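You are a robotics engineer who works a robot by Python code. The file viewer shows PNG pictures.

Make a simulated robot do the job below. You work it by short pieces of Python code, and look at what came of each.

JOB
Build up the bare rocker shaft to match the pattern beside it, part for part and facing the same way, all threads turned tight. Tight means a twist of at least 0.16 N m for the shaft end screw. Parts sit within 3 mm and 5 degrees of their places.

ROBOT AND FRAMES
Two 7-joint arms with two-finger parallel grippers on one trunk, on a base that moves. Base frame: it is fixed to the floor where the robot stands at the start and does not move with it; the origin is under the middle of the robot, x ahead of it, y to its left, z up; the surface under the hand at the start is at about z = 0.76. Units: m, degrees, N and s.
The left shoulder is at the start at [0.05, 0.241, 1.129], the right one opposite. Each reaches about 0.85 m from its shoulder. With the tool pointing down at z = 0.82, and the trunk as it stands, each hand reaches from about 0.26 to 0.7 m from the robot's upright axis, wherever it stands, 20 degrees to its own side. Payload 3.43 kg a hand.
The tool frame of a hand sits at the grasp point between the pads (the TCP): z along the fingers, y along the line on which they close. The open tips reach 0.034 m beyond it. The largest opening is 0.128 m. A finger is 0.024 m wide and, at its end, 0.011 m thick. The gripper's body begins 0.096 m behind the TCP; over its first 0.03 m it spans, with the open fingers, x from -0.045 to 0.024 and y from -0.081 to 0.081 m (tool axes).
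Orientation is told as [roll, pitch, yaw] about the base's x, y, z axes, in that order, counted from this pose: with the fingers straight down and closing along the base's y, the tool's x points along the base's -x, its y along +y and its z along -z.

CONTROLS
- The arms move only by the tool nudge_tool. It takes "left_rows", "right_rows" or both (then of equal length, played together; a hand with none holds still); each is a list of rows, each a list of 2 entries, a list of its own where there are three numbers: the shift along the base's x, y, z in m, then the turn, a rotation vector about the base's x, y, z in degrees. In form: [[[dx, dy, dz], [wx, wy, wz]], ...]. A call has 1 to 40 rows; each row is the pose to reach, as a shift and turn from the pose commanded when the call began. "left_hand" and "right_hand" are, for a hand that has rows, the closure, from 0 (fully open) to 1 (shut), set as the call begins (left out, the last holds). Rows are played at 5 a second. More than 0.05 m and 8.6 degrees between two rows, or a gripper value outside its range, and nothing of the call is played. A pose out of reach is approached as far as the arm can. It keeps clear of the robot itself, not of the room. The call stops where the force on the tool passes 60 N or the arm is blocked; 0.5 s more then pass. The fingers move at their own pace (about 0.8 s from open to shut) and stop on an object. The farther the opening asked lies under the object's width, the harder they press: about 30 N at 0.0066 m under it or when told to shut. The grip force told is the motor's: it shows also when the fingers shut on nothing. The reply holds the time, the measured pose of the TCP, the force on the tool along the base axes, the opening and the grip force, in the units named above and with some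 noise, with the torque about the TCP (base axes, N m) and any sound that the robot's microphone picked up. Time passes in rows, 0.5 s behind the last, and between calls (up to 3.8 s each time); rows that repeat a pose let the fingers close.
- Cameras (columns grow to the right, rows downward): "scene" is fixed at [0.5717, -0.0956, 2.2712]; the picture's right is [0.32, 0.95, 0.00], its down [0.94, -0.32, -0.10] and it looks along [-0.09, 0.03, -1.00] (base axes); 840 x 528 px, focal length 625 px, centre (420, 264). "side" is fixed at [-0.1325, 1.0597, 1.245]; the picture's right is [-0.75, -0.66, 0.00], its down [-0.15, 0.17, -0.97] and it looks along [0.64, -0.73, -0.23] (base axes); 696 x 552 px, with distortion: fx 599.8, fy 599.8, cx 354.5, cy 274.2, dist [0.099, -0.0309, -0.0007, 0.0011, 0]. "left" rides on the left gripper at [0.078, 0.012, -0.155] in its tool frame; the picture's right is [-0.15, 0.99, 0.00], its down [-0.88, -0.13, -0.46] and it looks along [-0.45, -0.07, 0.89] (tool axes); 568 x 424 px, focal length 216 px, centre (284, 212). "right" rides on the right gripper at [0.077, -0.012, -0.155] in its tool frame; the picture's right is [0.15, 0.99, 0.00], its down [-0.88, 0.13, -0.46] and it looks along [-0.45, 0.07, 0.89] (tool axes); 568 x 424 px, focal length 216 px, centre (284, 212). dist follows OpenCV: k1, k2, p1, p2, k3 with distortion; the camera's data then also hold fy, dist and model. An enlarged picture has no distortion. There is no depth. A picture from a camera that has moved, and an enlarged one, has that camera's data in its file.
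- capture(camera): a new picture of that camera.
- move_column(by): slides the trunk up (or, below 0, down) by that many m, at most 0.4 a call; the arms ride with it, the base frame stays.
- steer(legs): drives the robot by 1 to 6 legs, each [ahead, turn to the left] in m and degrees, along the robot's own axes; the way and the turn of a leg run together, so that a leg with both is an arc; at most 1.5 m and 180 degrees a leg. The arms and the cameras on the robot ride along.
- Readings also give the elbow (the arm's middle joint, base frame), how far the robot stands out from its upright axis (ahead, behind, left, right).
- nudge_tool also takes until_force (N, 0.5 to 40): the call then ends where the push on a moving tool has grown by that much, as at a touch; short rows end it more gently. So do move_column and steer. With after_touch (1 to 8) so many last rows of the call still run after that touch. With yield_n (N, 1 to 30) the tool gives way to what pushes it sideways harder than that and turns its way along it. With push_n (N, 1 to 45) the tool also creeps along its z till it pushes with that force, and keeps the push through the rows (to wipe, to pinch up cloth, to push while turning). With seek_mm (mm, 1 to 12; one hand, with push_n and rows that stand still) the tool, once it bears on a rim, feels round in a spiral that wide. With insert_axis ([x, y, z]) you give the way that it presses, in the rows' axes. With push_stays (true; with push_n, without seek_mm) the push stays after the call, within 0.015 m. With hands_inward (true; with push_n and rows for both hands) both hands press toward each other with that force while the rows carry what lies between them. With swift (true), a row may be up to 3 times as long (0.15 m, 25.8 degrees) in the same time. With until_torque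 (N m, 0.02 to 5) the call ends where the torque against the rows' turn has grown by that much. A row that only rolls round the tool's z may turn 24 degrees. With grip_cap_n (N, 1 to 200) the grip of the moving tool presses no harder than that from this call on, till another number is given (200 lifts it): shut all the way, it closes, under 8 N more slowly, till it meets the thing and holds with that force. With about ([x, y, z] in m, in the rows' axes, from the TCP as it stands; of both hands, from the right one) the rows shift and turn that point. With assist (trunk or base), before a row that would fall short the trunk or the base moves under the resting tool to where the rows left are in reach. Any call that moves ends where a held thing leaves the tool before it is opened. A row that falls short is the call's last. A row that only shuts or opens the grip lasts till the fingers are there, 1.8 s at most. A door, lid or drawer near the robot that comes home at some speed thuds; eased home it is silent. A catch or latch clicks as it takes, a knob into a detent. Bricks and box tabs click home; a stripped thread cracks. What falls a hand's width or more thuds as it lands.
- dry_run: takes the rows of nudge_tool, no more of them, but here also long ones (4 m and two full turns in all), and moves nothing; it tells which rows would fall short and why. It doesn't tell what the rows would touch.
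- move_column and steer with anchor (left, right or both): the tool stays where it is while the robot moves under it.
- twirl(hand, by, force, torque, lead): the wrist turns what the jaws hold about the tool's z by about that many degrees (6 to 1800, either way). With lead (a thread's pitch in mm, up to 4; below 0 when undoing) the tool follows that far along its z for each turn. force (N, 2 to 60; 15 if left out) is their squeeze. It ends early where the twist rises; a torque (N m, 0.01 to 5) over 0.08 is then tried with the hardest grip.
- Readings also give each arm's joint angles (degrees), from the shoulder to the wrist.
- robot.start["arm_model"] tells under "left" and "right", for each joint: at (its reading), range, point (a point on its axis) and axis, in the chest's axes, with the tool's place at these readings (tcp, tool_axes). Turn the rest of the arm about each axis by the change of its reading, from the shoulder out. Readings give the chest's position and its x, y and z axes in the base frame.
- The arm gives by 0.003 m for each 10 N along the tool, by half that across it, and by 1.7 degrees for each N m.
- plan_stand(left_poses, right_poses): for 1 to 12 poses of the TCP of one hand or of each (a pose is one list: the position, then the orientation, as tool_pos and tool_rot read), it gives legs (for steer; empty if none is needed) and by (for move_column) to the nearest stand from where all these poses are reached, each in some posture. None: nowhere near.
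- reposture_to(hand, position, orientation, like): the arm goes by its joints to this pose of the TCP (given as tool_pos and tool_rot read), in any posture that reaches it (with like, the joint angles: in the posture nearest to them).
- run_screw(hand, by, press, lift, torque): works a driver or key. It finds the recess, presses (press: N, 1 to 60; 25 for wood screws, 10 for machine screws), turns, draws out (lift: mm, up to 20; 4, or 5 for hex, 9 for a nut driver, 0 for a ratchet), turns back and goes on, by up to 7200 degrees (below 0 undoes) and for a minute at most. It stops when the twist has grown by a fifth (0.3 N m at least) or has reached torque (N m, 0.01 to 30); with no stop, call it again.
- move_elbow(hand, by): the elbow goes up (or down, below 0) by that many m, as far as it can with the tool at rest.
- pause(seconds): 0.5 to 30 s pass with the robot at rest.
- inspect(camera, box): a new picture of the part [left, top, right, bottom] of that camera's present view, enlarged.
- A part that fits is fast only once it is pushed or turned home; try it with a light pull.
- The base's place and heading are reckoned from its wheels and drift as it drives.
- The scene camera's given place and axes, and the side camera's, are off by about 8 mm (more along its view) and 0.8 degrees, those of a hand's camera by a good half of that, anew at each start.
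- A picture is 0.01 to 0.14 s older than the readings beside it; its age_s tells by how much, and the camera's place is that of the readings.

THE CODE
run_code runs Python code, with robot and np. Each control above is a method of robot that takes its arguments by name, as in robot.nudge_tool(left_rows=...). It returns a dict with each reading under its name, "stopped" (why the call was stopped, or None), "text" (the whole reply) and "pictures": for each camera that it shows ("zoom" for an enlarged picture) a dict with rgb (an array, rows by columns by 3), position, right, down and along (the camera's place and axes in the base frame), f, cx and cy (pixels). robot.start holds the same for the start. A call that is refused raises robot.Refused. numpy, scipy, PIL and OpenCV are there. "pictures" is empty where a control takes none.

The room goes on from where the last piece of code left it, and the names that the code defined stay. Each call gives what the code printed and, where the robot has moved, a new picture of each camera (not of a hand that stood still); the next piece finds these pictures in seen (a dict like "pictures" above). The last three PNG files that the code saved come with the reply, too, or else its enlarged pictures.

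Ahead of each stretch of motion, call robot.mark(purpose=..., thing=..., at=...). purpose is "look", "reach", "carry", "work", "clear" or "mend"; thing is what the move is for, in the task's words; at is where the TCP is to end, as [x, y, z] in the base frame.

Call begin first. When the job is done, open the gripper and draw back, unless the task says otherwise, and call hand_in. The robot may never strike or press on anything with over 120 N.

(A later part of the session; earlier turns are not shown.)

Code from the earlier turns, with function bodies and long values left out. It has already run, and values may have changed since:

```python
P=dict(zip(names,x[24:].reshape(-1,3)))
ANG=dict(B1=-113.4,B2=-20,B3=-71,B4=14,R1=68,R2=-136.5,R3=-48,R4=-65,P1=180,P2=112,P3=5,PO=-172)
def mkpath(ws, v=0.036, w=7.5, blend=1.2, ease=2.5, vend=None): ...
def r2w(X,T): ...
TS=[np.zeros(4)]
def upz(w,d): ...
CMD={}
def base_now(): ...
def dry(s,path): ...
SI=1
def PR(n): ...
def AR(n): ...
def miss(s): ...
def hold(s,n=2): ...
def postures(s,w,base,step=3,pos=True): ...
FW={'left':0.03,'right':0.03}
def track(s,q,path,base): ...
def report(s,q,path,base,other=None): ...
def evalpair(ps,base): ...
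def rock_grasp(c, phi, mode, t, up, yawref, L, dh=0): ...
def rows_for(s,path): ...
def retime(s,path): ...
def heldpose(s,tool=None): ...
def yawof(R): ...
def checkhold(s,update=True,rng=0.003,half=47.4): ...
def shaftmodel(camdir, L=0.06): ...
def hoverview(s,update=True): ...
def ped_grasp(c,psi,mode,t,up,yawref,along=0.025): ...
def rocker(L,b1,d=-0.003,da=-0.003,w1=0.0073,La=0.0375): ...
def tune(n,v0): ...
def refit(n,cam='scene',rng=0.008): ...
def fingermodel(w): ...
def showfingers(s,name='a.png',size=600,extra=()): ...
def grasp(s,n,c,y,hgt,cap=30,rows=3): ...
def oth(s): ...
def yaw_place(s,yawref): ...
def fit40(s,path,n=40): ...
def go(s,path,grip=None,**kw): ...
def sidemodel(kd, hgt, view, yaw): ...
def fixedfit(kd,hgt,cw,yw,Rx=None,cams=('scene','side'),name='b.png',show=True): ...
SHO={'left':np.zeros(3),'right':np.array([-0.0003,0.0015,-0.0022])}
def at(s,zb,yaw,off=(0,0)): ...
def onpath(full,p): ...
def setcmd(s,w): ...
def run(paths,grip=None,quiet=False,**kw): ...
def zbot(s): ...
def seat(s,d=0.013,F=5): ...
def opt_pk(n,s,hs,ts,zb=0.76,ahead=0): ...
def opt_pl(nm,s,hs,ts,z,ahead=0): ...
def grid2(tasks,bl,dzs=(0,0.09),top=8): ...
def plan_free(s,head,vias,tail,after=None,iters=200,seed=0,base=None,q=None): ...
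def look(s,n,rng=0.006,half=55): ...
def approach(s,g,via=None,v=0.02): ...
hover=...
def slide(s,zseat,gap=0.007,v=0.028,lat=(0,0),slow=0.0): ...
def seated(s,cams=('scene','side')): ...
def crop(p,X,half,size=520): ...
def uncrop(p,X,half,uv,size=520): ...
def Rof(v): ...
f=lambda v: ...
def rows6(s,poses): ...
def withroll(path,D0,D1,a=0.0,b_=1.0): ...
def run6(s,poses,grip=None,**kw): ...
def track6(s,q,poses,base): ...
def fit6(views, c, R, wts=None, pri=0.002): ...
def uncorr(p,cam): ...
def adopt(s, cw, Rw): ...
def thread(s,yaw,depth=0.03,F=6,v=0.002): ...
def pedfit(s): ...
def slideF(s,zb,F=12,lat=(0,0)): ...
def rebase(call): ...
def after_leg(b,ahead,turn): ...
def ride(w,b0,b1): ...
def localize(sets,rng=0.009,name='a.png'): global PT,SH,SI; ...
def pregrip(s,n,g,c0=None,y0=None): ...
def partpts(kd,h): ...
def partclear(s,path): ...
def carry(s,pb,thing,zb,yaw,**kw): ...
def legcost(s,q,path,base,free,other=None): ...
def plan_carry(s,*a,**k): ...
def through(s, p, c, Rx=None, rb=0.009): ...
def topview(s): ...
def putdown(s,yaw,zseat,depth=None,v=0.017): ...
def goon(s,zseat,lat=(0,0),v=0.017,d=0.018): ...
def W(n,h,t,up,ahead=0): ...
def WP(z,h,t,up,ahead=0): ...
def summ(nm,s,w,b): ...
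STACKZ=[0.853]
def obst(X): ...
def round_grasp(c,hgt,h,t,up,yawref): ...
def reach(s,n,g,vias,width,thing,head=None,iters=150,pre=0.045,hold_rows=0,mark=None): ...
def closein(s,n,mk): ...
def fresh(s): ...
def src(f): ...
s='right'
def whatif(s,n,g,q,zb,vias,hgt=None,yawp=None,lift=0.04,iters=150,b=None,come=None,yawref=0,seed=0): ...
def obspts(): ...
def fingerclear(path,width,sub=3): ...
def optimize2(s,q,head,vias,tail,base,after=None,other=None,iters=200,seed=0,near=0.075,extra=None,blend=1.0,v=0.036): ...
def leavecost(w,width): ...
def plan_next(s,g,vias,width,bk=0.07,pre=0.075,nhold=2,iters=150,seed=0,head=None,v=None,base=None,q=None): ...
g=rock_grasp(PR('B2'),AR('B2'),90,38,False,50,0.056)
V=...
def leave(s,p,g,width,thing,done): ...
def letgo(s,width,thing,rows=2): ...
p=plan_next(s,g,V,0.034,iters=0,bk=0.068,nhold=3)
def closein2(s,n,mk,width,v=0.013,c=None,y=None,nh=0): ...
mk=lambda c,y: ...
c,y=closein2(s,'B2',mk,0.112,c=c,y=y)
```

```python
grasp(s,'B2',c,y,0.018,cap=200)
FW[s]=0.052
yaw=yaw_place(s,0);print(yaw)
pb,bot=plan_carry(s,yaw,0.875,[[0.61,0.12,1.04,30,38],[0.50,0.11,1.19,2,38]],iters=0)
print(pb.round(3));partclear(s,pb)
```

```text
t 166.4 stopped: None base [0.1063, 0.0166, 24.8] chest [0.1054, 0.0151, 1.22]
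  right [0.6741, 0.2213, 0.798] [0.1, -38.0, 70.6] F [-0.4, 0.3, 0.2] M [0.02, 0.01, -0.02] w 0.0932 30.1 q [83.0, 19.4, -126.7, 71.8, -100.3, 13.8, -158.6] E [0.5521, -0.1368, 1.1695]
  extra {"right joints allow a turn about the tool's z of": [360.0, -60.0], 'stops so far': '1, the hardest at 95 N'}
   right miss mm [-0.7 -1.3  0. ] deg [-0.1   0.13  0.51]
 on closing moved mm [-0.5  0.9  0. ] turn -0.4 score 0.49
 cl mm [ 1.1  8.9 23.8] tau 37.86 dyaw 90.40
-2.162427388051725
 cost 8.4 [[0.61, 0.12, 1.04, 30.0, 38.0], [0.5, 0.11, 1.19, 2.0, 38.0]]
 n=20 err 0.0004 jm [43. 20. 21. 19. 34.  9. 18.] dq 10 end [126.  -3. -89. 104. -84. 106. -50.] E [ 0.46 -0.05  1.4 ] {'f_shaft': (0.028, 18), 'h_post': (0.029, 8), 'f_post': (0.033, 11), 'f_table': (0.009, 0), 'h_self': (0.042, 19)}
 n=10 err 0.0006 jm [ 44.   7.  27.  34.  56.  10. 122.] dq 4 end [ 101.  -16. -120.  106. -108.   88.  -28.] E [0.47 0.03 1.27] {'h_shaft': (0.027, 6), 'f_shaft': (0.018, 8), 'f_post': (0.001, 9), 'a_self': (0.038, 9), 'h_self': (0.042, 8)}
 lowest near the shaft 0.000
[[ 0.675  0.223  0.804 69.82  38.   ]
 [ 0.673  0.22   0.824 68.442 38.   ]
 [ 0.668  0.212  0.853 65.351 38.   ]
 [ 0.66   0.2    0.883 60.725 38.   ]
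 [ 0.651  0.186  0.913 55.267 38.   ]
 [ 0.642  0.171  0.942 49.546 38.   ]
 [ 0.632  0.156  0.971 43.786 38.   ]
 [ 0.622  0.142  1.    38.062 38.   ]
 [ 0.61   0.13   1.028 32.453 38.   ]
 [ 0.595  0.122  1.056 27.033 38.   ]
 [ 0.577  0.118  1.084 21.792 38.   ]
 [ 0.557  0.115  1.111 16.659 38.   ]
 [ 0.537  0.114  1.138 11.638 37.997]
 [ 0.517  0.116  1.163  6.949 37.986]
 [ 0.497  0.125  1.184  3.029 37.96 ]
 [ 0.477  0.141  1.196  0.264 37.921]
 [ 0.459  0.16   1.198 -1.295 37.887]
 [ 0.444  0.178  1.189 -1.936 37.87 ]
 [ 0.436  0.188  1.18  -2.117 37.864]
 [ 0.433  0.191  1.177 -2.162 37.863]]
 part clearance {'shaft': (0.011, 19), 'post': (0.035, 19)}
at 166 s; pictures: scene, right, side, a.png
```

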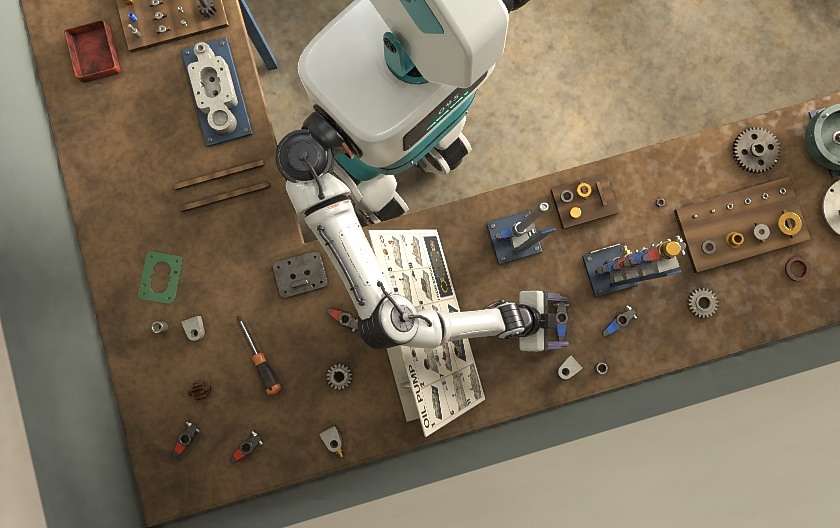

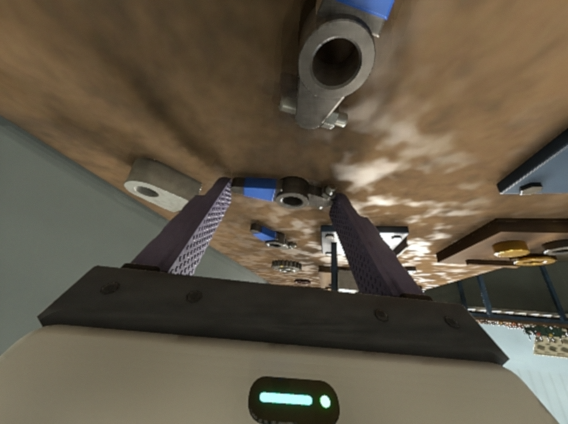

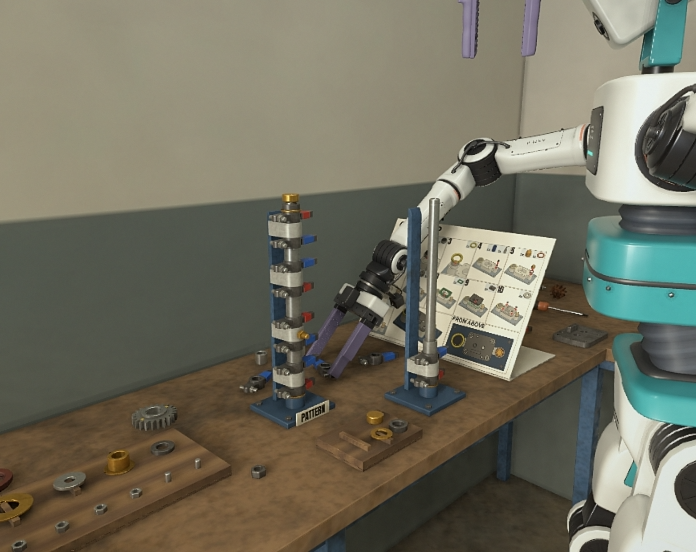

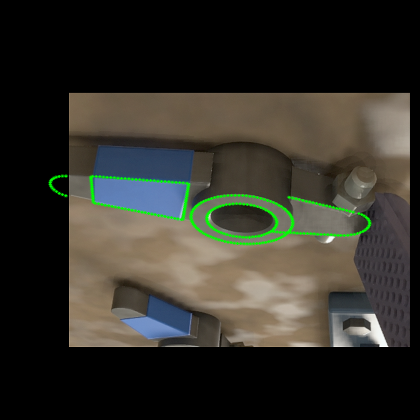

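```python
pb,bot=plan_carry(s,yaw,0.875,[[0.62,0.10,1.04,30,38],[0.50,0.105,1.19,2,38]],iters=0)
r=carry(s,pb,'blue rocker',0.875,yaw)
o1,o2=hover(s)
```

```text
cost 7.9 [[0.62, 0.1, 1.04, 30.0, 38.0], [0.5, 0.105, 1.19, 2.0, 38.0]]
 n=20 err 0.0004 jm [42. 20. 21. 17. 35.  9. 18.] dq 10 end [127.  -3. -90. 104. -83. 105. -51.] E [ 0.46 -0.05  1.41] {'f_shaft': (0.028, 18), 'f_post': (0.039, 13), 'f_table': (0.01, 0), 'h_self': (0.042, 19)}
 n=10 err 0.0007 jm [ 44.   6.  26.  34.  57.  11. 122.] dq 4 end [ 102.  -17. -121.  106. -107.   87.  -28.] E [0.47 0.03 1.27] {'h_shaft': (0.027, 6), 'f_shaft': (0.018, 8), 'f_post': (0.001, 9), 'a_self': (0.036, 9), 'h_self': (0.042, 8)}
 lowest near the shaft 0.000
 part clearance {'shaft': (0.011, 19), 'post': (0.035, 19)}
every row is in reach
t 171.2 stopped: None base [0.1063, 0.0166, 24.8] chest [0.1053, 0.0163, 1.2207]
  right [0.4314, 0.1901, 1.1773] [-0.2, -37.7, -2.0] F [-0.6, 0.2, -1.5] M [-0.02, 0.07, -0.01] w 0.0932 29.9 q [132.7, -3.3, -94.4, 104.3, -78.5, 98.8, -51.3] E [0.4434, -0.0534, 1.4289]
  extra {"right joints allow a turn about the tool's z of": [200.0, -120.0], 'stops so far': '1, the hardest at 95 N'}
   right miss mm [-1.6 -1.1  1.3] deg [-0.18  0.13  0.08]
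 in hand: shift mm [-0.6 -0.1  0. ] turn -1.4 score 0.45 lean deg [0.13 0.27]
 fixed cams: shift mm [ 1.9  0.4 -2.5] yaw -93.8 score 0.52  part - shaft top mm [-0.1 -0.1 28.8]
 arm offset by fixed cams mm [-0.9 -0.   0.7]  in-hand yaw (world) -94.1
 arm offset by hand cam mm [-0.   0.5  0.7] score 0.59
at 171 s; pictures: scene, right, side, a.png
```

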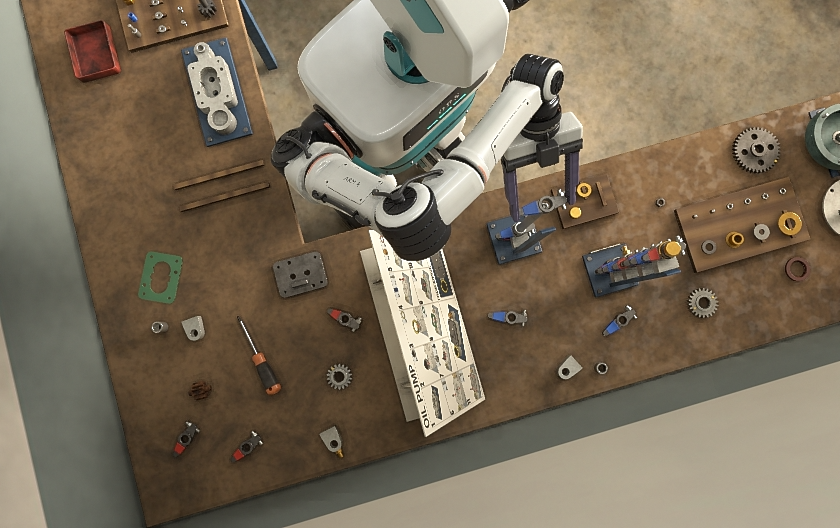

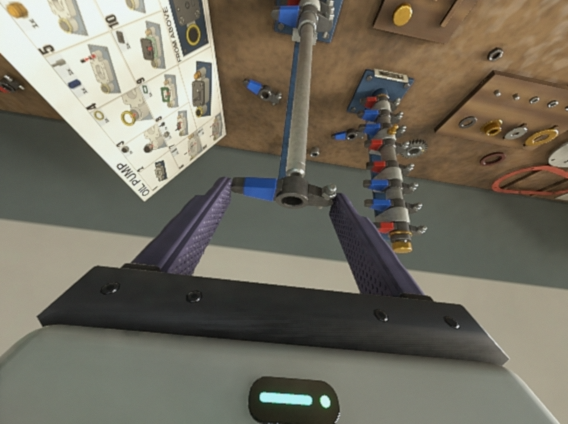

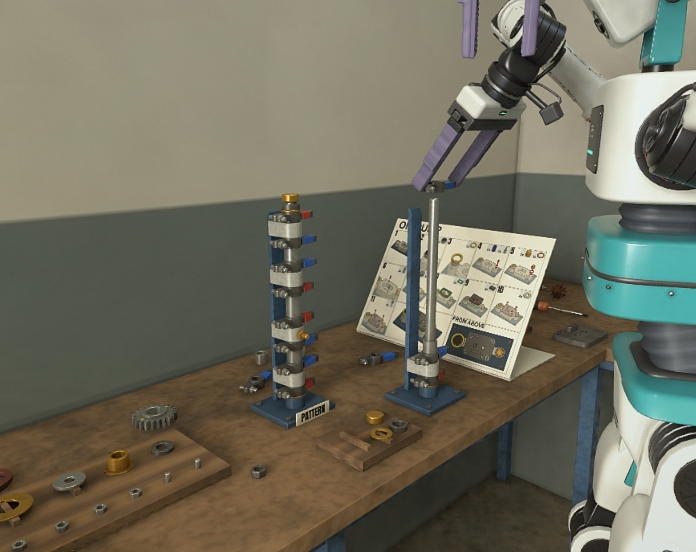

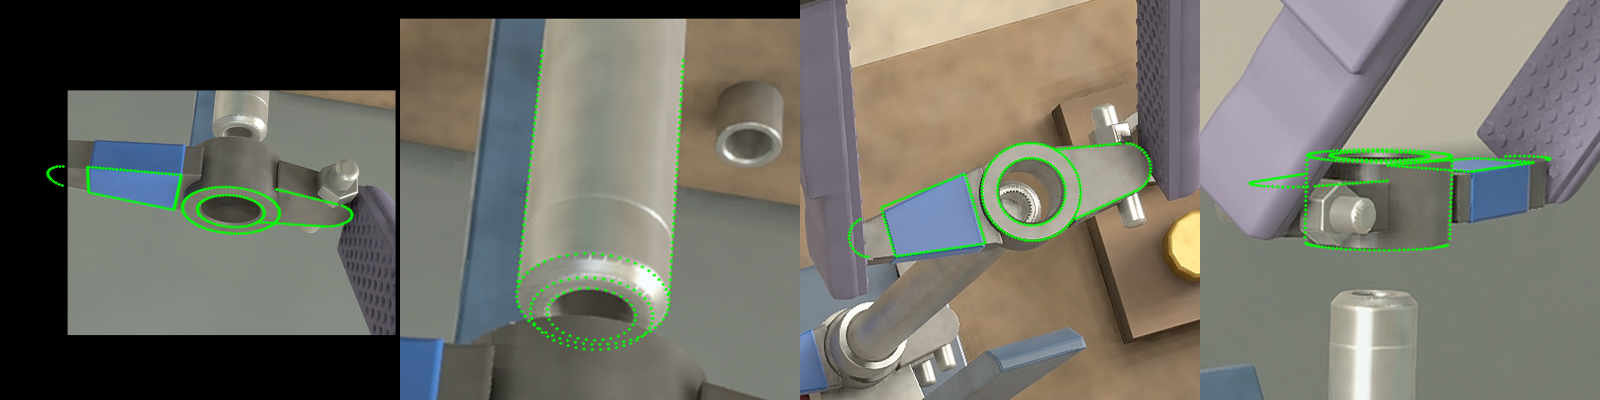

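```python
SHO[s]=np.array([-0.0006,0.0005,0.0007]);yaw=yaw_place(s,0)-0.2;print(yaw)
r=putdown(s,yaw,0.875)
seated(s)
```

```text
-0.9690415000176642
t 173.9 stopped: stopped in row 11 (right hand): the force on the tool changed by as much as was asked; the commanded pose now lies on the row's line, as far along as the tool got base [0.1064, 0.0166, 24.8] chest [0.1053, 0.0162, 1.2207]
  right [0.4331, 0.1908, 1.1566] [0.0, -37.7, -0.9] F [-1.4, -0.5, -2.0] M [-0.03, 0.04, -0.02] w 0.0931 29.2 q [130.9, -3.5, -96.0, 106.8, -80.9, 96.7, -49.5] E [0.4491, -0.0507, 1.4233]
  extra {"right joints allow a turn about the tool's z of": [220.0, -120.0], 'stops so far': '1, the hardest at 95 N'}
   right miss mm [-1.9 -1.5 16.4] deg [0.1  0.31 0.2 ]
 bottom - shaft top mm [ -0.4  -0.3 -10.9] yaw -92.6
CHECK
 in hand: shift mm [ 0.2 -0.  -0. ] turn 0.5 score 0.42 lean deg [ 0.19 -0.01]
 fixed cams: shift mm [1.1 1.1 0.5] yaw -92.9 score 0.45  part - shaft top mm [0.9 0.7 7.7]
 top z (world) 1.1359
at 174 s; pictures: scene, right, side, a.png
```

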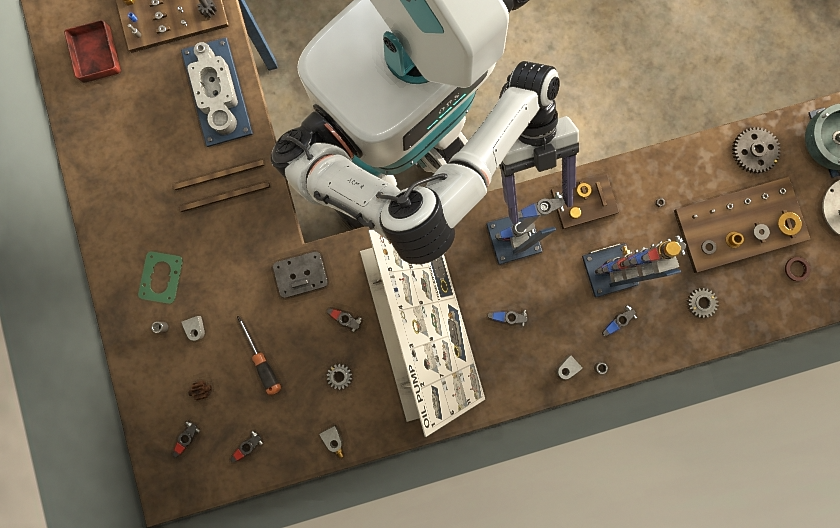

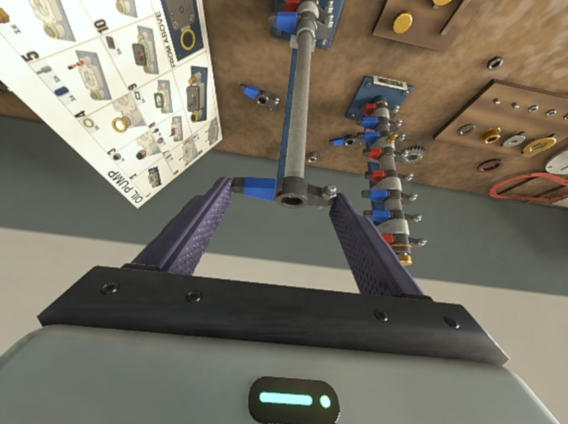

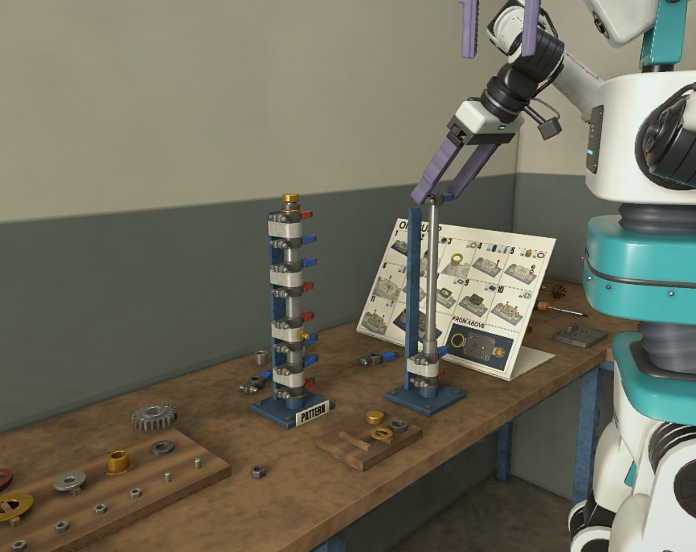

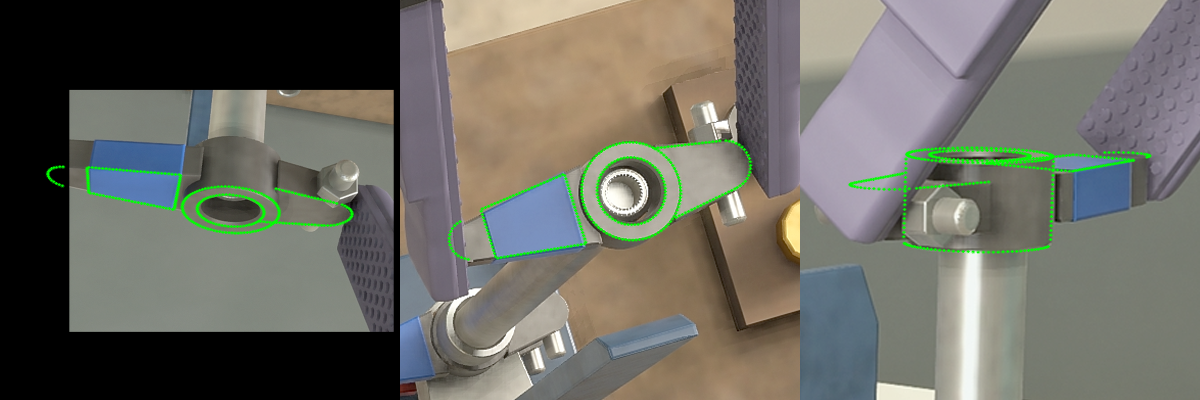

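```python
r=goon(s,0.875,lat=(-0.0008,-0.0001))
seated(s)
```

```text
t 175.2 stopped: stopped in row 4 (right hand): the force on the tool changed by as much as was asked; the commanded pose now lies on the row's line, as far along as the tool got base [0.1063, 0.0166, 24.8] chest [0.1051, 0.016, 1.2207]
  right [0.4317, 0.1913, 1.156] [-0.3, -37.6, -0.8] F [-0.9, -2.8, -2.2] M [-0.1, 0.09, -0.03] w 0.0932 30.0 q [130.8, -3.6, -96.0, 106.6, -80.8, 96.8, -49.6] E [0.4506, -0.0484, 1.4189]
  extra {"right joints allow a turn about the tool's z of": [220.0, -120.0], 'stops so far': '1, the hardest at 95 N'}
   right miss mm [-1.9 -2.  15.6] deg [-0.1   0.4   0.11]
CHECK
 in hand: shift mm [ 0.3 -0.  -0. ] turn 0.6 score 0.38 lean deg [0.28 0.19]
 fixed cams: shift mm [1.4 1.7 1.2] yaw -93.0 score 0.44  part - shaft top mm [0.5 0.7 7. ]
 top z (world) 1.1352
at 175 s; pictures: scene, side, a.png
```

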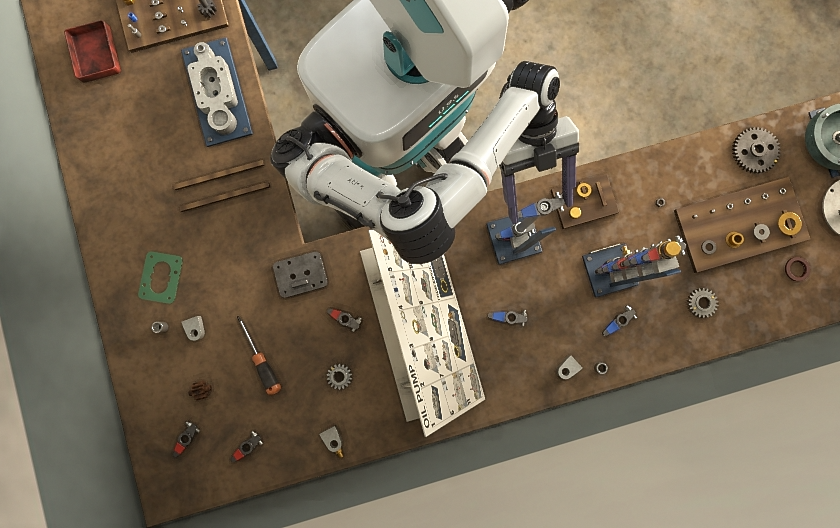

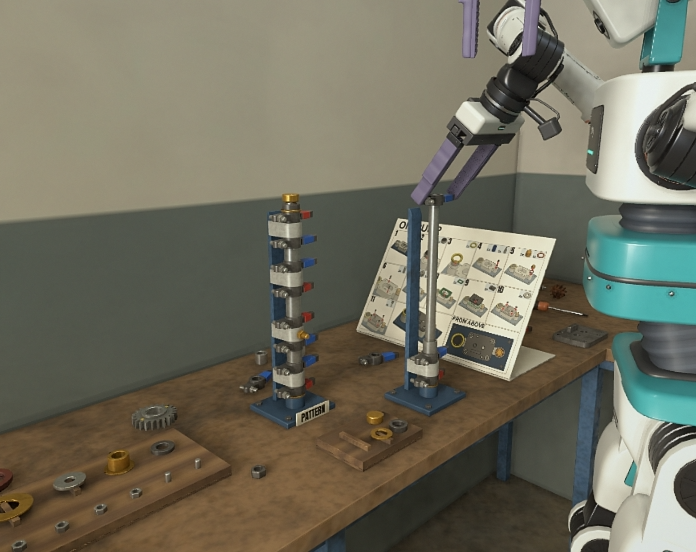

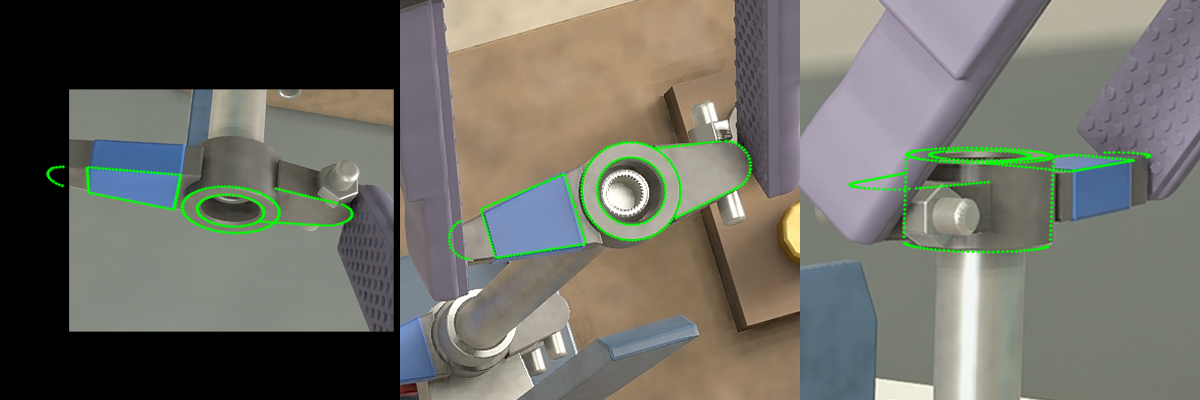

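```python
print(miss(s)*1000)
r=goon(s,0.875,lat=(-0.0003,-0.0008))
seated(s)
```

```text
[  -1.9079   -1.9666    0.      106.4142 -397.6197]
t 176.9 stopped: None base [0.1063, 0.0166, 24.8] chest [0.1053, 0.0163, 1.2207]
  right [0.4319, 0.191, 1.139] [0.0, -37.8, -0.8] F [-1.4, 0.1, -1.1] M [0.0, 0.06, -0.02] w 0.0932 30.4 q [129.6, -4.3, -97.4, 108.1, -82.2, 95.5, -47.5] E [0.45, -0.0431, 1.4154]
  extra {"right joints allow a turn about the tool's z of": [220.0, -120.0], 'stops so far': '1, the hardest at 95 N'}
   right miss mm [-1.9 -0.3  0.6] deg [0.03 0.21 0.13]
t 180.6 stopped: None base [0.1064, 0.0166, 24.8] chest [0.1052, 0.0165, 1.2204]
  right [0.432, 0.19, 0.9182] [0.0, -37.8, -0.8] F [-3.0, 0.3, -2.7] M [0.0, 0.11, 0.03] w 0.0932 30.1 q [99.5, -13.7, -117.9, 107.4, -110.6, 90.7, -29.9] E [0.4807, 0.0222, 1.2632]
  extra {"right joints allow a turn about the tool's z of": [210.0, -60.0], 'stops so far': '1, the hardest at 95 N'}
   right miss mm [-2.3 -1.2  0.7] deg [0.09 0.27 0.23]
 bottom at 0.8818
t 181.8 stopped: stopped in row 3 (right hand): the force on the tool changed by as much as was asked; the commanded pose now lies on the row's line, as far along as the tool got base [0.1063, 0.0166, 24.8] chest [0.1051, 0.0164, 1.2206]
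  right [0.431, 0.191, 0.9154] [0.1, -37.6, -0.8] F [-2.5, 1.1, -2.6] M [-0.02, 0.1, 0.04] w 0.0932 29.9 q [99.2, -13.8, -118.2, 107.2, -110.9, 90.4, -29.8] E [0.482, 0.0233, 1.2572]
  extra {"right joints allow a turn about the tool's z of": [210.0, -60.0], 'stops so far': '1, the hardest at 95 N'}
   right miss mm [-1.4 -0.4  9.1] deg [0.06 0.34 0.4 ]
 bottom at 0.8781 yaw -92.4
 in hand: shift mm [ 0.3 -0.1 -0. ] turn -0.4 score 0.36 lean deg [0.22 0.03]
 fixed cams: shift mm [0.9 0.5 0.7] yaw -93.0 score 0.24  part - shaft top mm [   0.3    0.4 -233.6]
 top z (world) 0.8947
at 182 s; pictures: scene, right, side, a.png
```

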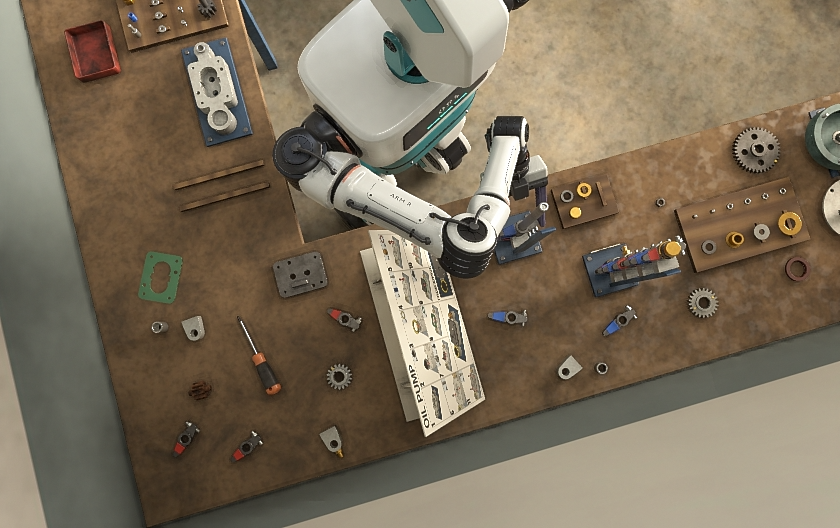

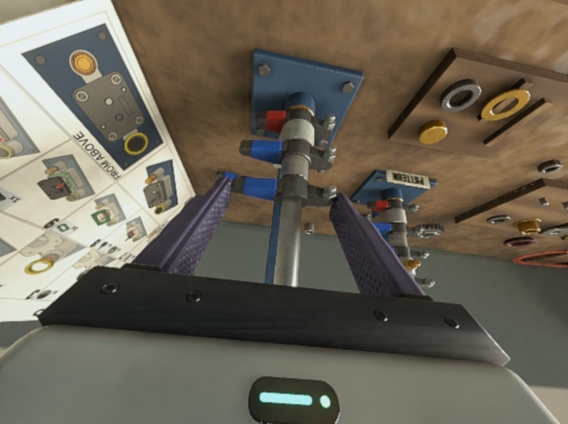

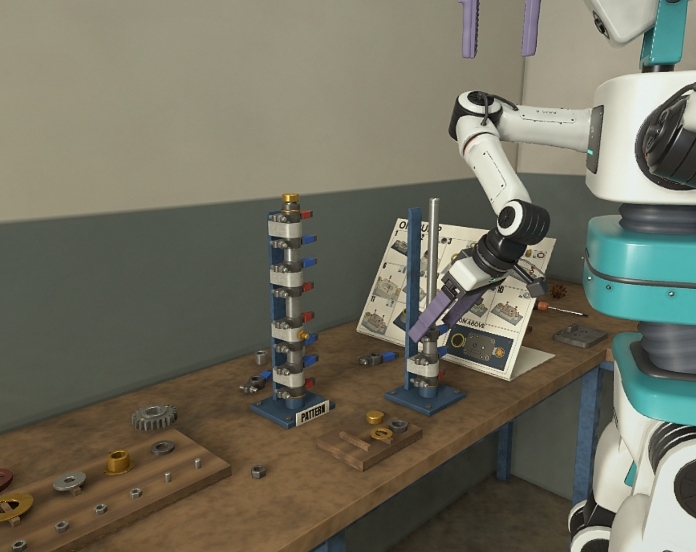

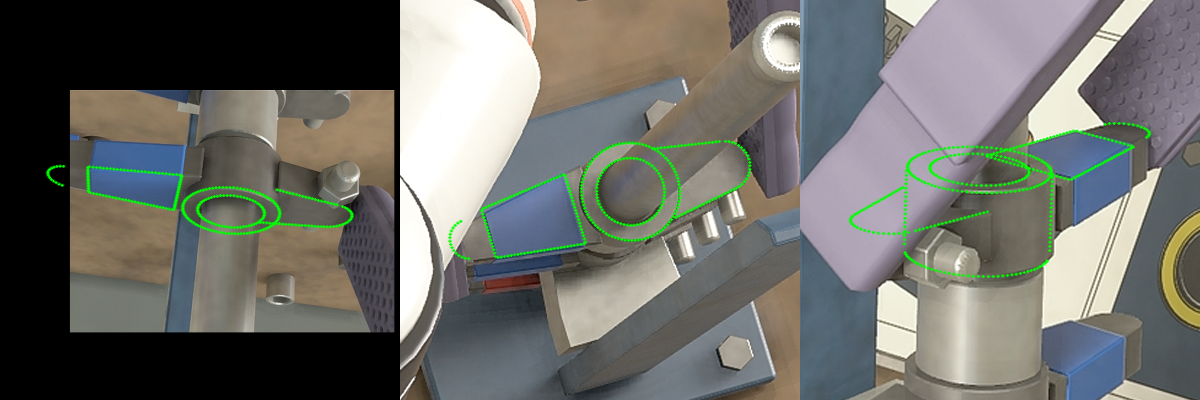

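```python
STACKZ[0]=0.893;b=base_now();print(b,PR('PO'),AR('PO'))
FW[s]=0.028
gv=ped_grasp(PR('PO'),AR('PO'),0,0,False,-170,along=-0.004);print(gv)
postures(s,gv,b,pos=False)
for c_,psi in (((0.771,-0.367),-45),((0.74,-0.40),-45),((0.74,-0.40),-25),((0.72,-0.42),-25),((0.72,-0.42),-5),((0.771,-0.367),-25),((0.771,-0.40),-10)):
    cc=np.r_[c_,PR('PO')[2]]
    for t in(0,39):
        summ('%s %d t%d'%(c_,psi,t),s,ped_grasp(cc,psi,0,t,False,0,along=-0.007),b)
```

```text
(0.1051, 0.0164, np.float64(24.840367156340747), 1.2206) [ 0.7731 -0.3618  0.7842] -171.6302227684892
[   0.777    -0.3612    0.7972 -171.6302    0.    ]
{}
   [  86.   31.  144.   41. -132.  -56.  137.] [ 0.56 -0.23  1.19] jm 3 da 0.116 ds 0.159
   [  82.   27.  132.   41. -117.  -61.  133.] [ 0.56 -0.21  1.17] jm 15 da 0.101 ds 0.153
   [  78.   24.  120.   41. -102.  -66.  131.] [ 0.55 -0.2   1.15] jm 27 da 0.084 ds 0.147
   [ 73.  22. 107.  41. -87. -71. 131.] [ 0.55 -0.19  1.13] jm 39 da 0.065 ds 0.142
   [ 67.  21.  95.  41. -74. -76. 132.] [ 0.54 -0.19  1.11] jm 39 da 0.046 ds 0.138
   [ 62.  21.  83.  41. -60. -81. 134.] [ 0.53 -0.19  1.09] jm 34 da 0.033 ds 0.136
   [ 57.  22.  71.  41. -46. -85. 137.] [ 0.52 -0.2   1.07] jm 30 da 0.028 ds 0.135
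   [ 51.  24.  59.  41. -33. -89. 141.] [ 0.51 -0.22  1.06] jm 26 da 0.035 ds 0.137
   [ 47.  28.  47.  41. -18. -91. 146.] [ 0.5  -0.24  1.05] jm 24 da 0.050 ds 0.140
   [ 43.  31.  35.  41.  -4. -92. 151.] [ 0.5  -0.26  1.04] jm 21 da 0.068 ds 0.146
   [ 40.  36.  22.  41.  10. -92. 156.] [ 0.49 -0.28  1.04] jm 16 da 0.084 ds 0.154
   [ 38.  41.   9.  41.  24. -90. 161.] [ 0.48 -0.3   1.05] jm 11 da 0.101 ds 0.163
   [ 38.  46.  -5.  41.  38. -87. 166.] [ 0.48 -0.32  1.06] jm 6 da 0.114 ds 0.171
   [  85.   56. -138.   41.  133.  -56.  168.] [ 0.52 -0.33  1.19] jm 4 da 0.123 ds 0.192
   [ 84.  28. 136.  41.  58.  59. -46.] [ 0.56 -0.22  1.18] jm 11 da 0.107 ds 0.155
   [ 79.  25. 124.  41.  73.  64. -48.] [ 0.56 -0.2   1.16] jm 23 da 0.089 ds 0.149
   [ 74.  23. 111.  41.  88.  69. -49.] [ 0.55 -0.19  1.14] jm 36 da 0.072 ds 0.144
   [ 69.  21.  99.  41. 102.  74. -49.] [ 0.54 -0.19  1.12] jm 39 da 0.052 ds 0.139
   [ 64.  21.  87.  41. 115.  79. -47.] [ 0.54 -0.19  1.1 ] jm 36 da 0.036 ds 0.136
   [ 58.  22.  75.  41. 129.  84. -44.] [ 0.53 -0.2   1.08] jm 31 da 0.028 ds 0.135
   [ 53.  24.  63.  41. 143.  88. -40.] [ 0.52 -0.21  1.06] jm 21 da 0.031 ds 0.136
   [ 48.  26.  51.  41. 157.  90. -36.] [ 0.51 -0.23  1.05] jm 7 da 0.044 ds 0.139
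   [  38.   43.    5.   41. -151.   89.  -17.] [ 0.48 -0.31  1.05] jm 13 da 0.105 ds 0.165
   [  39.   48.  -10.   41. -137.   86.  -13.] [ 0.48 -0.33  1.07] jm 27 da 0.119 ds 0.174
   [  41.   52.  -26.   41. -124.   82.   -9.] [ 0.48 -0.34  1.08] jm 33 da 0.123 ds 0.182
   [  46.   57.  -44.   41. -110.   78.   -7.] [ 0.49 -0.35  1.1 ] jm 37 da 0.123 ds 0.189
   [ 54.  60. -65.  41. -96.  72.  -6.] [ 0.49 -0.36  1.13] jm 39 da 0.123 ds 0.193
   [ 64.  61. -88.  41. -82.  67.  -6.] [ 0.5  -0.35  1.15] jm 39 da 0.123 ds 0.195
   [  74.   60. -111.   41.  -68.   62.   -7.] [ 0.51 -0.35  1.17] jm 36 da 0.123 ds 0.195
   [  83.   57. -132.   41.  -52.   58.  -10.] [ 0.52 -0.34  1.18] jm 15 da 0.123 ds 0.193
(0.771, -0.367) -45 t0 wall 0.109 out+ 4.3 n23 [58, 64, -78, 46, -88, 69, -129] | out- 4.4 n24 [54, 63, -70, 46, 87, -71, 51] | in+ 0.7 n2 [46, 24, 52, 46, 157, 93, -164]
(0.771, -0.367) -45 t39 board 0.036 out+ 1.3 n10 [37, 70, -67, 86, -149, 66, -74] | out- 1.3 n23 [8, 22, 20, 86, -12, -76, 51] | in+ 0.4 n0 [12, 13, 29, 86, 160, 73, -140]
(0.74, -0.4) -45 t0 table 0.133 out+ 4.3 n22 [47, 71, -67, 54, -90, 68, -129] | out- 5.2 n22 [61, 72, -89, 54, 99, -63, 50] | in+ 0.8 n1 [25, 41, 21, 54, -156, 96, -147]
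(0.74, -0.4) -45 t39 board 0.068 out+ 1.8 n8 [72, 77, -115, 92, -146, 58, -61] | out- 2.4 n19 [-3, 30, 18, 92, -2, -76, 57] | in+ 0.6 n0 [88, 4, 136, 92, 158, 20, 94]
(0.74, -0.4) -25 t0 table 0.133 out+ 2.3 n22 [47, 71, -66, 55, -90, 68, -149] | out- 5.2 n22 [61, 72, -89, 55, 99, -63, 30] | in+ 2.1 n16 [76, 21, 113, 55, 91, 68, 151]
(0.74, -0.4) -25 t39 table 0.082 out+ 0.8 n9 [-15, 80, -22, 96, -156, 46, -85] | out- 3.9 n15 [-17, 41, 19, 96, 16, -61, 47] | in+ 0.8 n4 [80, 4, 128, 96, 156, 44, 88]
(0.72, -0.42) -25 t0 table 0.133 out+ 2.2 n20 [35, 75, -55, 59, -91, 68, -150] | out- 5.2 n20 [53, 76, -81, 59, 97, -63, 30] | in+ 2.6 n19 [79, 23, 117, 59, 88, 66, 146]
(0.72, -0.42) -25 t39 table 0.082 out+ 0.7 n6 [-37, 71, 7, 98, -157, 47, -97] | out- 4.6 n15 [0, 89, -47, 98, 20, -40, 109] | in+ 0.7 n5 [80, 8, 129, 98, 157, 48, 84]
(0.72, -0.42) -5 t0 table 0.133 out- 5.2 n20 [53, 77, -81, 58, 97, -63, 9] | in+ 2.9 n19 [78, 23, 117, 58, 88, 66, 126]
(0.72, -0.42) -5 t39 table 0.082 out+ 0.8 n1 [-46, 105, -22, 94, 156, 21, -26] | out- 5.0 n6 [30, 94, -84, 94, 4, -18, 110] | in+ 2.4 n22 [-41, 56, 24, 94, -139, 36, -148]
(0.771, -0.367) -25 t0 wall 0.114 out+ 2.3 n23 [58, 64, -77, 47, -88, 68, -149] | out- 4.5 n24 [58, 64, -77, 47, 92, -68, 31] | in+ 1.2 n15 [75, 20, 111, 47, 89, 69, 160]
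(0.771, -0.367) -25 t39 board 0.080 out+ 1.2 n9 [83, 77, -130, 92, -152, 43, -69] | out- 2.8 n18 [-5, 34, 18, 92, 10, -65, 40] | in+ 0.9 n3 [85, 4, 133, 92, 155, 35, 85]
(0.771, -0.4) -10 t0 wall 0.110 out- 3.8 n25 [44, 60, -46, 40, 75, -76, 8] | in+ 2.6 n23 [74, 27, 113, 40, 88, 69, 146]
(0.771, -0.4) -10 t39 table 0.082 out+ 2.0 n14 [-24, 66, 3, 88, -144, 38, -129] | out- 5.3 n14 [-11, 83, -28, 88, 31, -28, 78] | in+ 1.6 n10 [82, 14, 130, 88, 148, 51, 75]
at 182 s; pictures: none, as the robot has not moved
```

```python
p=plan_next(s,gv,[[0.41,0.10,1.06,-10,30],[0.50,-0.12,1.17,-70,12],[0.72,-0.35,1.02,-150,0]],0.105,iters=0,bk=0.072,nhold=3,pre=0.075)
q1=plan_next.q;print(p.round(3))
FW[s]=0.028
for c_,psi in (((0.75,-0.385),-45),((0.74,-0.40),-45),((0.76,-0.38),-35),((0.745,-0.39),-55)):
    cc=np.r_[c_,PR('PO')[2]];g2=ped_grasp(cc,psi,0,0,False,0,along=-0.004);g3=ped_grasp(cc,psi,0,39,False,0,along=-0.007)
    print(c_,psi);q2=report(s,q1,mkpath([gv,upz(gv,0.025)+[0,0,0,8,0],upz(g2,0.025)-[0,0,0,8,0],g2],w=8),b)
    q3=report(s,q2,mkpath([g2,g3]),b)
    oP,oA=P['PO'].copy(),ANG['PO'];P['PO']=r2w(cc,TS[SI]);ANG['PO']=psi+np.degrees(TS[SI][3])
    whatif(s,'PO',g3,q3,0.893,[[0.68,-0.34,1.10,-30,39],[0.55,-0.05,1.22,-10,39]],iters=0);P['PO'],ANG['PO']=oP,oA
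```

```text
cost 100.9 [[0.41, 0.1, 1.06, -10.0, 30.0], [0.5, -0.12, 1.17, -70.0, 12.0], [0.72, -0.35, 1.02, -150.0, 0.0]]
 n=40 err 0.0006 jm [ 45.   8.  29.  13.  54.   0. 142.] dq 7 end [  75.   60. -114.   41.  -66.   61.   -7.] E [ 0.51 -0.35  1.17] {'h_shaft': (0.03, 0), 'f_shaft': (-0.001, 7), 'f_post': (-0.004, 0), 'f_table': (-0.003, 39), 'a_self': (0.015, 5), 'h_self': (0.002, 6)}
 finger gap mm [28. 29. 30. 33. 35. 35. 35. 35. 36. 34. 33. 27. 21. 11.  5.  0.  7. 19. 27. 37. 48. 57. 64. 71. 82.]
[[   0.433    0.191    0.916   -1.046   37.985]
 [   0.433    0.191    0.916   -1.046   37.985]
 [   0.433    0.191    0.916   -1.046   37.985]
 [   0.43     0.191    0.918   -1.046   37.985]
 [   0.424    0.191    0.927   -1.046   37.984]
 [   0.414    0.192    0.94    -1.055   37.976]
 [   0.404    0.191    0.954   -1.158   37.885]
 [   0.396    0.185    0.97    -1.684   37.415]
 [   0.395    0.171    0.99    -3.053   36.197]
 [   0.399    0.15     1.012   -5.199   34.321]
 [   0.404    0.125    1.035   -7.944   32.197]
 [   0.412    0.1      1.055  -11.828   30.048]
 [   0.421    0.074    1.072  -17.365   27.921]
 [   0.431    0.049    1.085  -24.008   25.812]
 [   0.441    0.023    1.098  -30.976   23.708]
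 [   0.452   -0.003    1.111  -37.986   21.604]
 [   0.462   -0.028    1.124  -44.997   19.501]
 [   0.473   -0.054    1.137  -52.009   17.399]
 [   0.484   -0.08     1.149  -59.027   15.322]
 [   0.496   -0.105    1.158  -66.075   13.38 ]
 [   0.511   -0.128    1.158  -73.195   11.76 ]
 [   0.529   -0.15     1.15   -80.391   10.481]
 [   0.548   -0.171    1.137  -87.623    9.36 ]
 [   0.568   -0.191    1.123  -94.862    8.271]
 [   0.588   -0.212    1.11  -102.101    7.185]
 [   0.608   -0.233    1.096 -109.341    6.099]
 [   0.628   -0.254    1.083 -116.58     5.013]
 [   0.648   -0.275    1.069 -123.82     3.927]
 [   0.668   -0.296    1.055 -131.057    2.843]
 [   0.688   -0.316    1.042 -138.273    1.782]
 [   0.707   -0.334    1.025 -145.36     0.857]
 [   0.725   -0.347    1.004 -152.127    0.266]
 [   0.742   -0.354    0.977 -158.499    0.045]
 [   0.758   -0.357    0.947 -164.335    0.004]
 [   0.769   -0.36     0.918 -168.768    0.   ]
 [   0.775   -0.361    0.892 -170.92     0.   ]
 [   0.777   -0.361    0.877 -171.494    0.   ]
 [   0.777   -0.361    0.872 -171.63     0.   ]]
(0.75, -0.385) -45
 n=19 err 0.0002 jm [90. 77. 33. 39. 90. 51. 41.] dq 8 end [  74.   68. -109.   52.  -72.   60. -131.] E [ 0.48 -0.38  1.18] {'f_table': (-0.003, 18)}
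 n=8 err 0.0006 jm [89. 71. 26. 52. 20. 56. 44.] dq 14 end [  77.   74. -121.   91. -144.   58.  -59.] E [ 0.46 -0.41  1.19] {'f_table': (-0.003, 0)}
 carry cost 13.8 [[0.68, -0.34, 1.1, -30.0, 39.0], [0.55, -0.05, 1.22, -10.0, 39.0]] yaw -2.6
 n=29 err 0.0004 jm [43. 17. 26.  6. 21.  0. 69.] dq 7 end [125.  -6. -88. 102. -85. 108. -50.] E [ 0.46 -0.03  1.4 ] {'f_shaft': (0.02, 28), 'f_table': (0.01, 0), 'h_self': (0.039, 27)}
 n=10 err 0.0007 jm [ 45.   6.  30.  36.  58.   8. 123.] dq 4 end [ 103.  -17. -117.  105. -106.   91.  -29.] E [0.47 0.04 1.28] {'h_shaft': (0.037, 7), 'f_shaft': (0.003, 7), 'f_post': (0.003, 9), 'a_self': (0.035, 9), 'h_self': (0.038, 1)}
 part clearance {'shaft': (0.014, 28), 'post': (0.032, 28)}
(0.74, -0.4) -45
 n=19 err 0.0002 jm [90. 75. 33. 39. 90. 52. 40.] dq 8 end [  74.   71. -110.   53.  -72.   59. -132.] E [ 0.48 -0.39  1.18] {'f_table': (-0.003, 18)}
 n=8 err 0.0006 jm [90. 68. 27. 52. 19. 57. 43.] dq 15 end [  76.   77. -120.   92. -145.   57.  -60.] E [ 0.45 -0.42  1.19] {'f_table': (-0.003, 0)}
 carry cost 13.8 [[0.68, -0.34, 1.1, -30.0, 39.0], [0.55, -0.05, 1.22, -10.0, 39.0]] yaw -2.6
 n=29 err 0.0004 jm [43. 17. 27.  6. 19.  0. 69.] dq 7 end [125.  -6. -89. 102. -85. 108. -50.] E [ 0.46 -0.03  1.4 ] {'f_shaft': (0.02, 28), 'f_table': (0.01, 0), 'h_self': (0.039, 27)}
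 n=10 err 0.0007 jm [ 45.   6.  30.  36.  58.   8. 123.] dq 4 end [ 103.  -17. -117.  105. -106.   91.  -29.] E [0.47 0.04 1.28] {'h_shaft': (0.037, 7), 'f_shaft': (0.003, 7), 'f_post': (0.003, 9), 'a_self': (0.034, 9), 'h_self': (0.038, 1)}
 part clearance {'shaft': (0.014, 28), 'post': (0.032, 28)}
(0.76, -0.38) -35
 n=20 err 0.0002 jm [91. 79. 33. 39. 90. 51. 30.] dq 8 end [  73.   66. -108.   48.  -72.   61. -142.] E [ 0.49 -0.37  1.17] {'f_table': (-0.003, 19)}
 n=8 err 0.0006 jm [91. 70. 28. 49. 15. 56. 33.] dq 16 end [  75.   77. -119.   92. -149.   51.  -66.] E [ 0.45 -0.42  1.19] {'f_table': (-0.003, 0)}
 carry cost 13.8 [[0.68, -0.34, 1.1, -30.0, 39.0], [0.55, -0.05, 1.22, -10.0, 39.0]] yaw -2.6
 n=29 err 0.0006 jm [43. 17. 28.  6. 16.  0. 68.] dq 7 end [125.  -6. -89. 102. -85. 108. -50.] E [ 0.46 -0.03  1.4 ] {'f_shaft': (0.02, 28), 'f_table': (0.01, 0), 'h_self': (0.039, 27)}
 n=10 err 0.0007 jm [ 45.   6.  30.  36.  58.   8. 123.] dq 4 end [ 103.  -17. -117.  105. -106.   91.  -29.] E [0.47 0.04 1.28] {'h_shaft': (0.037, 7), 'f_shaft': (0.003, 7), 'f_post': (0.003, 9), 'a_self': (0.034, 9), 'h_self': (0.038, 1)}
 part clearance {'shaft': (0.014, 28), 'post': (0.032, 28)}
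(0.745, -0.39) -55
 n=18 err 0.0002 jm [90. 76. 33. 39. 90. 52. 51.] dq 8 end [  74.   69. -110.   53.  -72.   60. -121.] E [ 0.48 -0.39  1.18] {'f_table': (-0.003, 17)}
 n=8 err 0.0006 jm [89. 73. 24. 53. 27. 52. 54.] dq 13 end [  79.   70. -123.   87. -137.   63.  -54.] E [ 0.48 -0.39  1.19] {'a_board': (0.043, 7), 'h_board': (0.04, 7), 'f_table': (-0.003, 0)}
 carry cost 14.1 [[0.68, -0.34, 1.1, -30.0, 39.0], [0.55, -0.05, 1.22, -10.0, 39.0]] yaw -2.6
 n=29 err 0.0006 jm [43. 17. 24.  6. 26.  0. 69.] dq 7 end [125.  -6. -88. 102. -85. 108. -50.] E [ 0.46 -0.03  1.4 ] {'f_shaft': (0.02, 28), 'h_board': (0.044, 0), 'f_table': (0.01, 0), 'h_self': (0.039, 27)}
 n=10 err 0.0007 jm [ 45.   6.  30.  36.  58.   8. 123.] dq 4 end [ 103.  -17. -117.  105. -106.   91.  -29.] E [0.47 0.04 1.28] {'h_shaft': (0.037, 7), 'f_shaft': (0.003, 7), 'f_post': (0.003, 9), 'a_self': (0.035, 9), 'h_self': (0.038, 1)}
 part clearance {'shaft': (0.014, 28), 'post': (0.032, 28)}
at 182 s; pictures: none, as the robot has not moved
```

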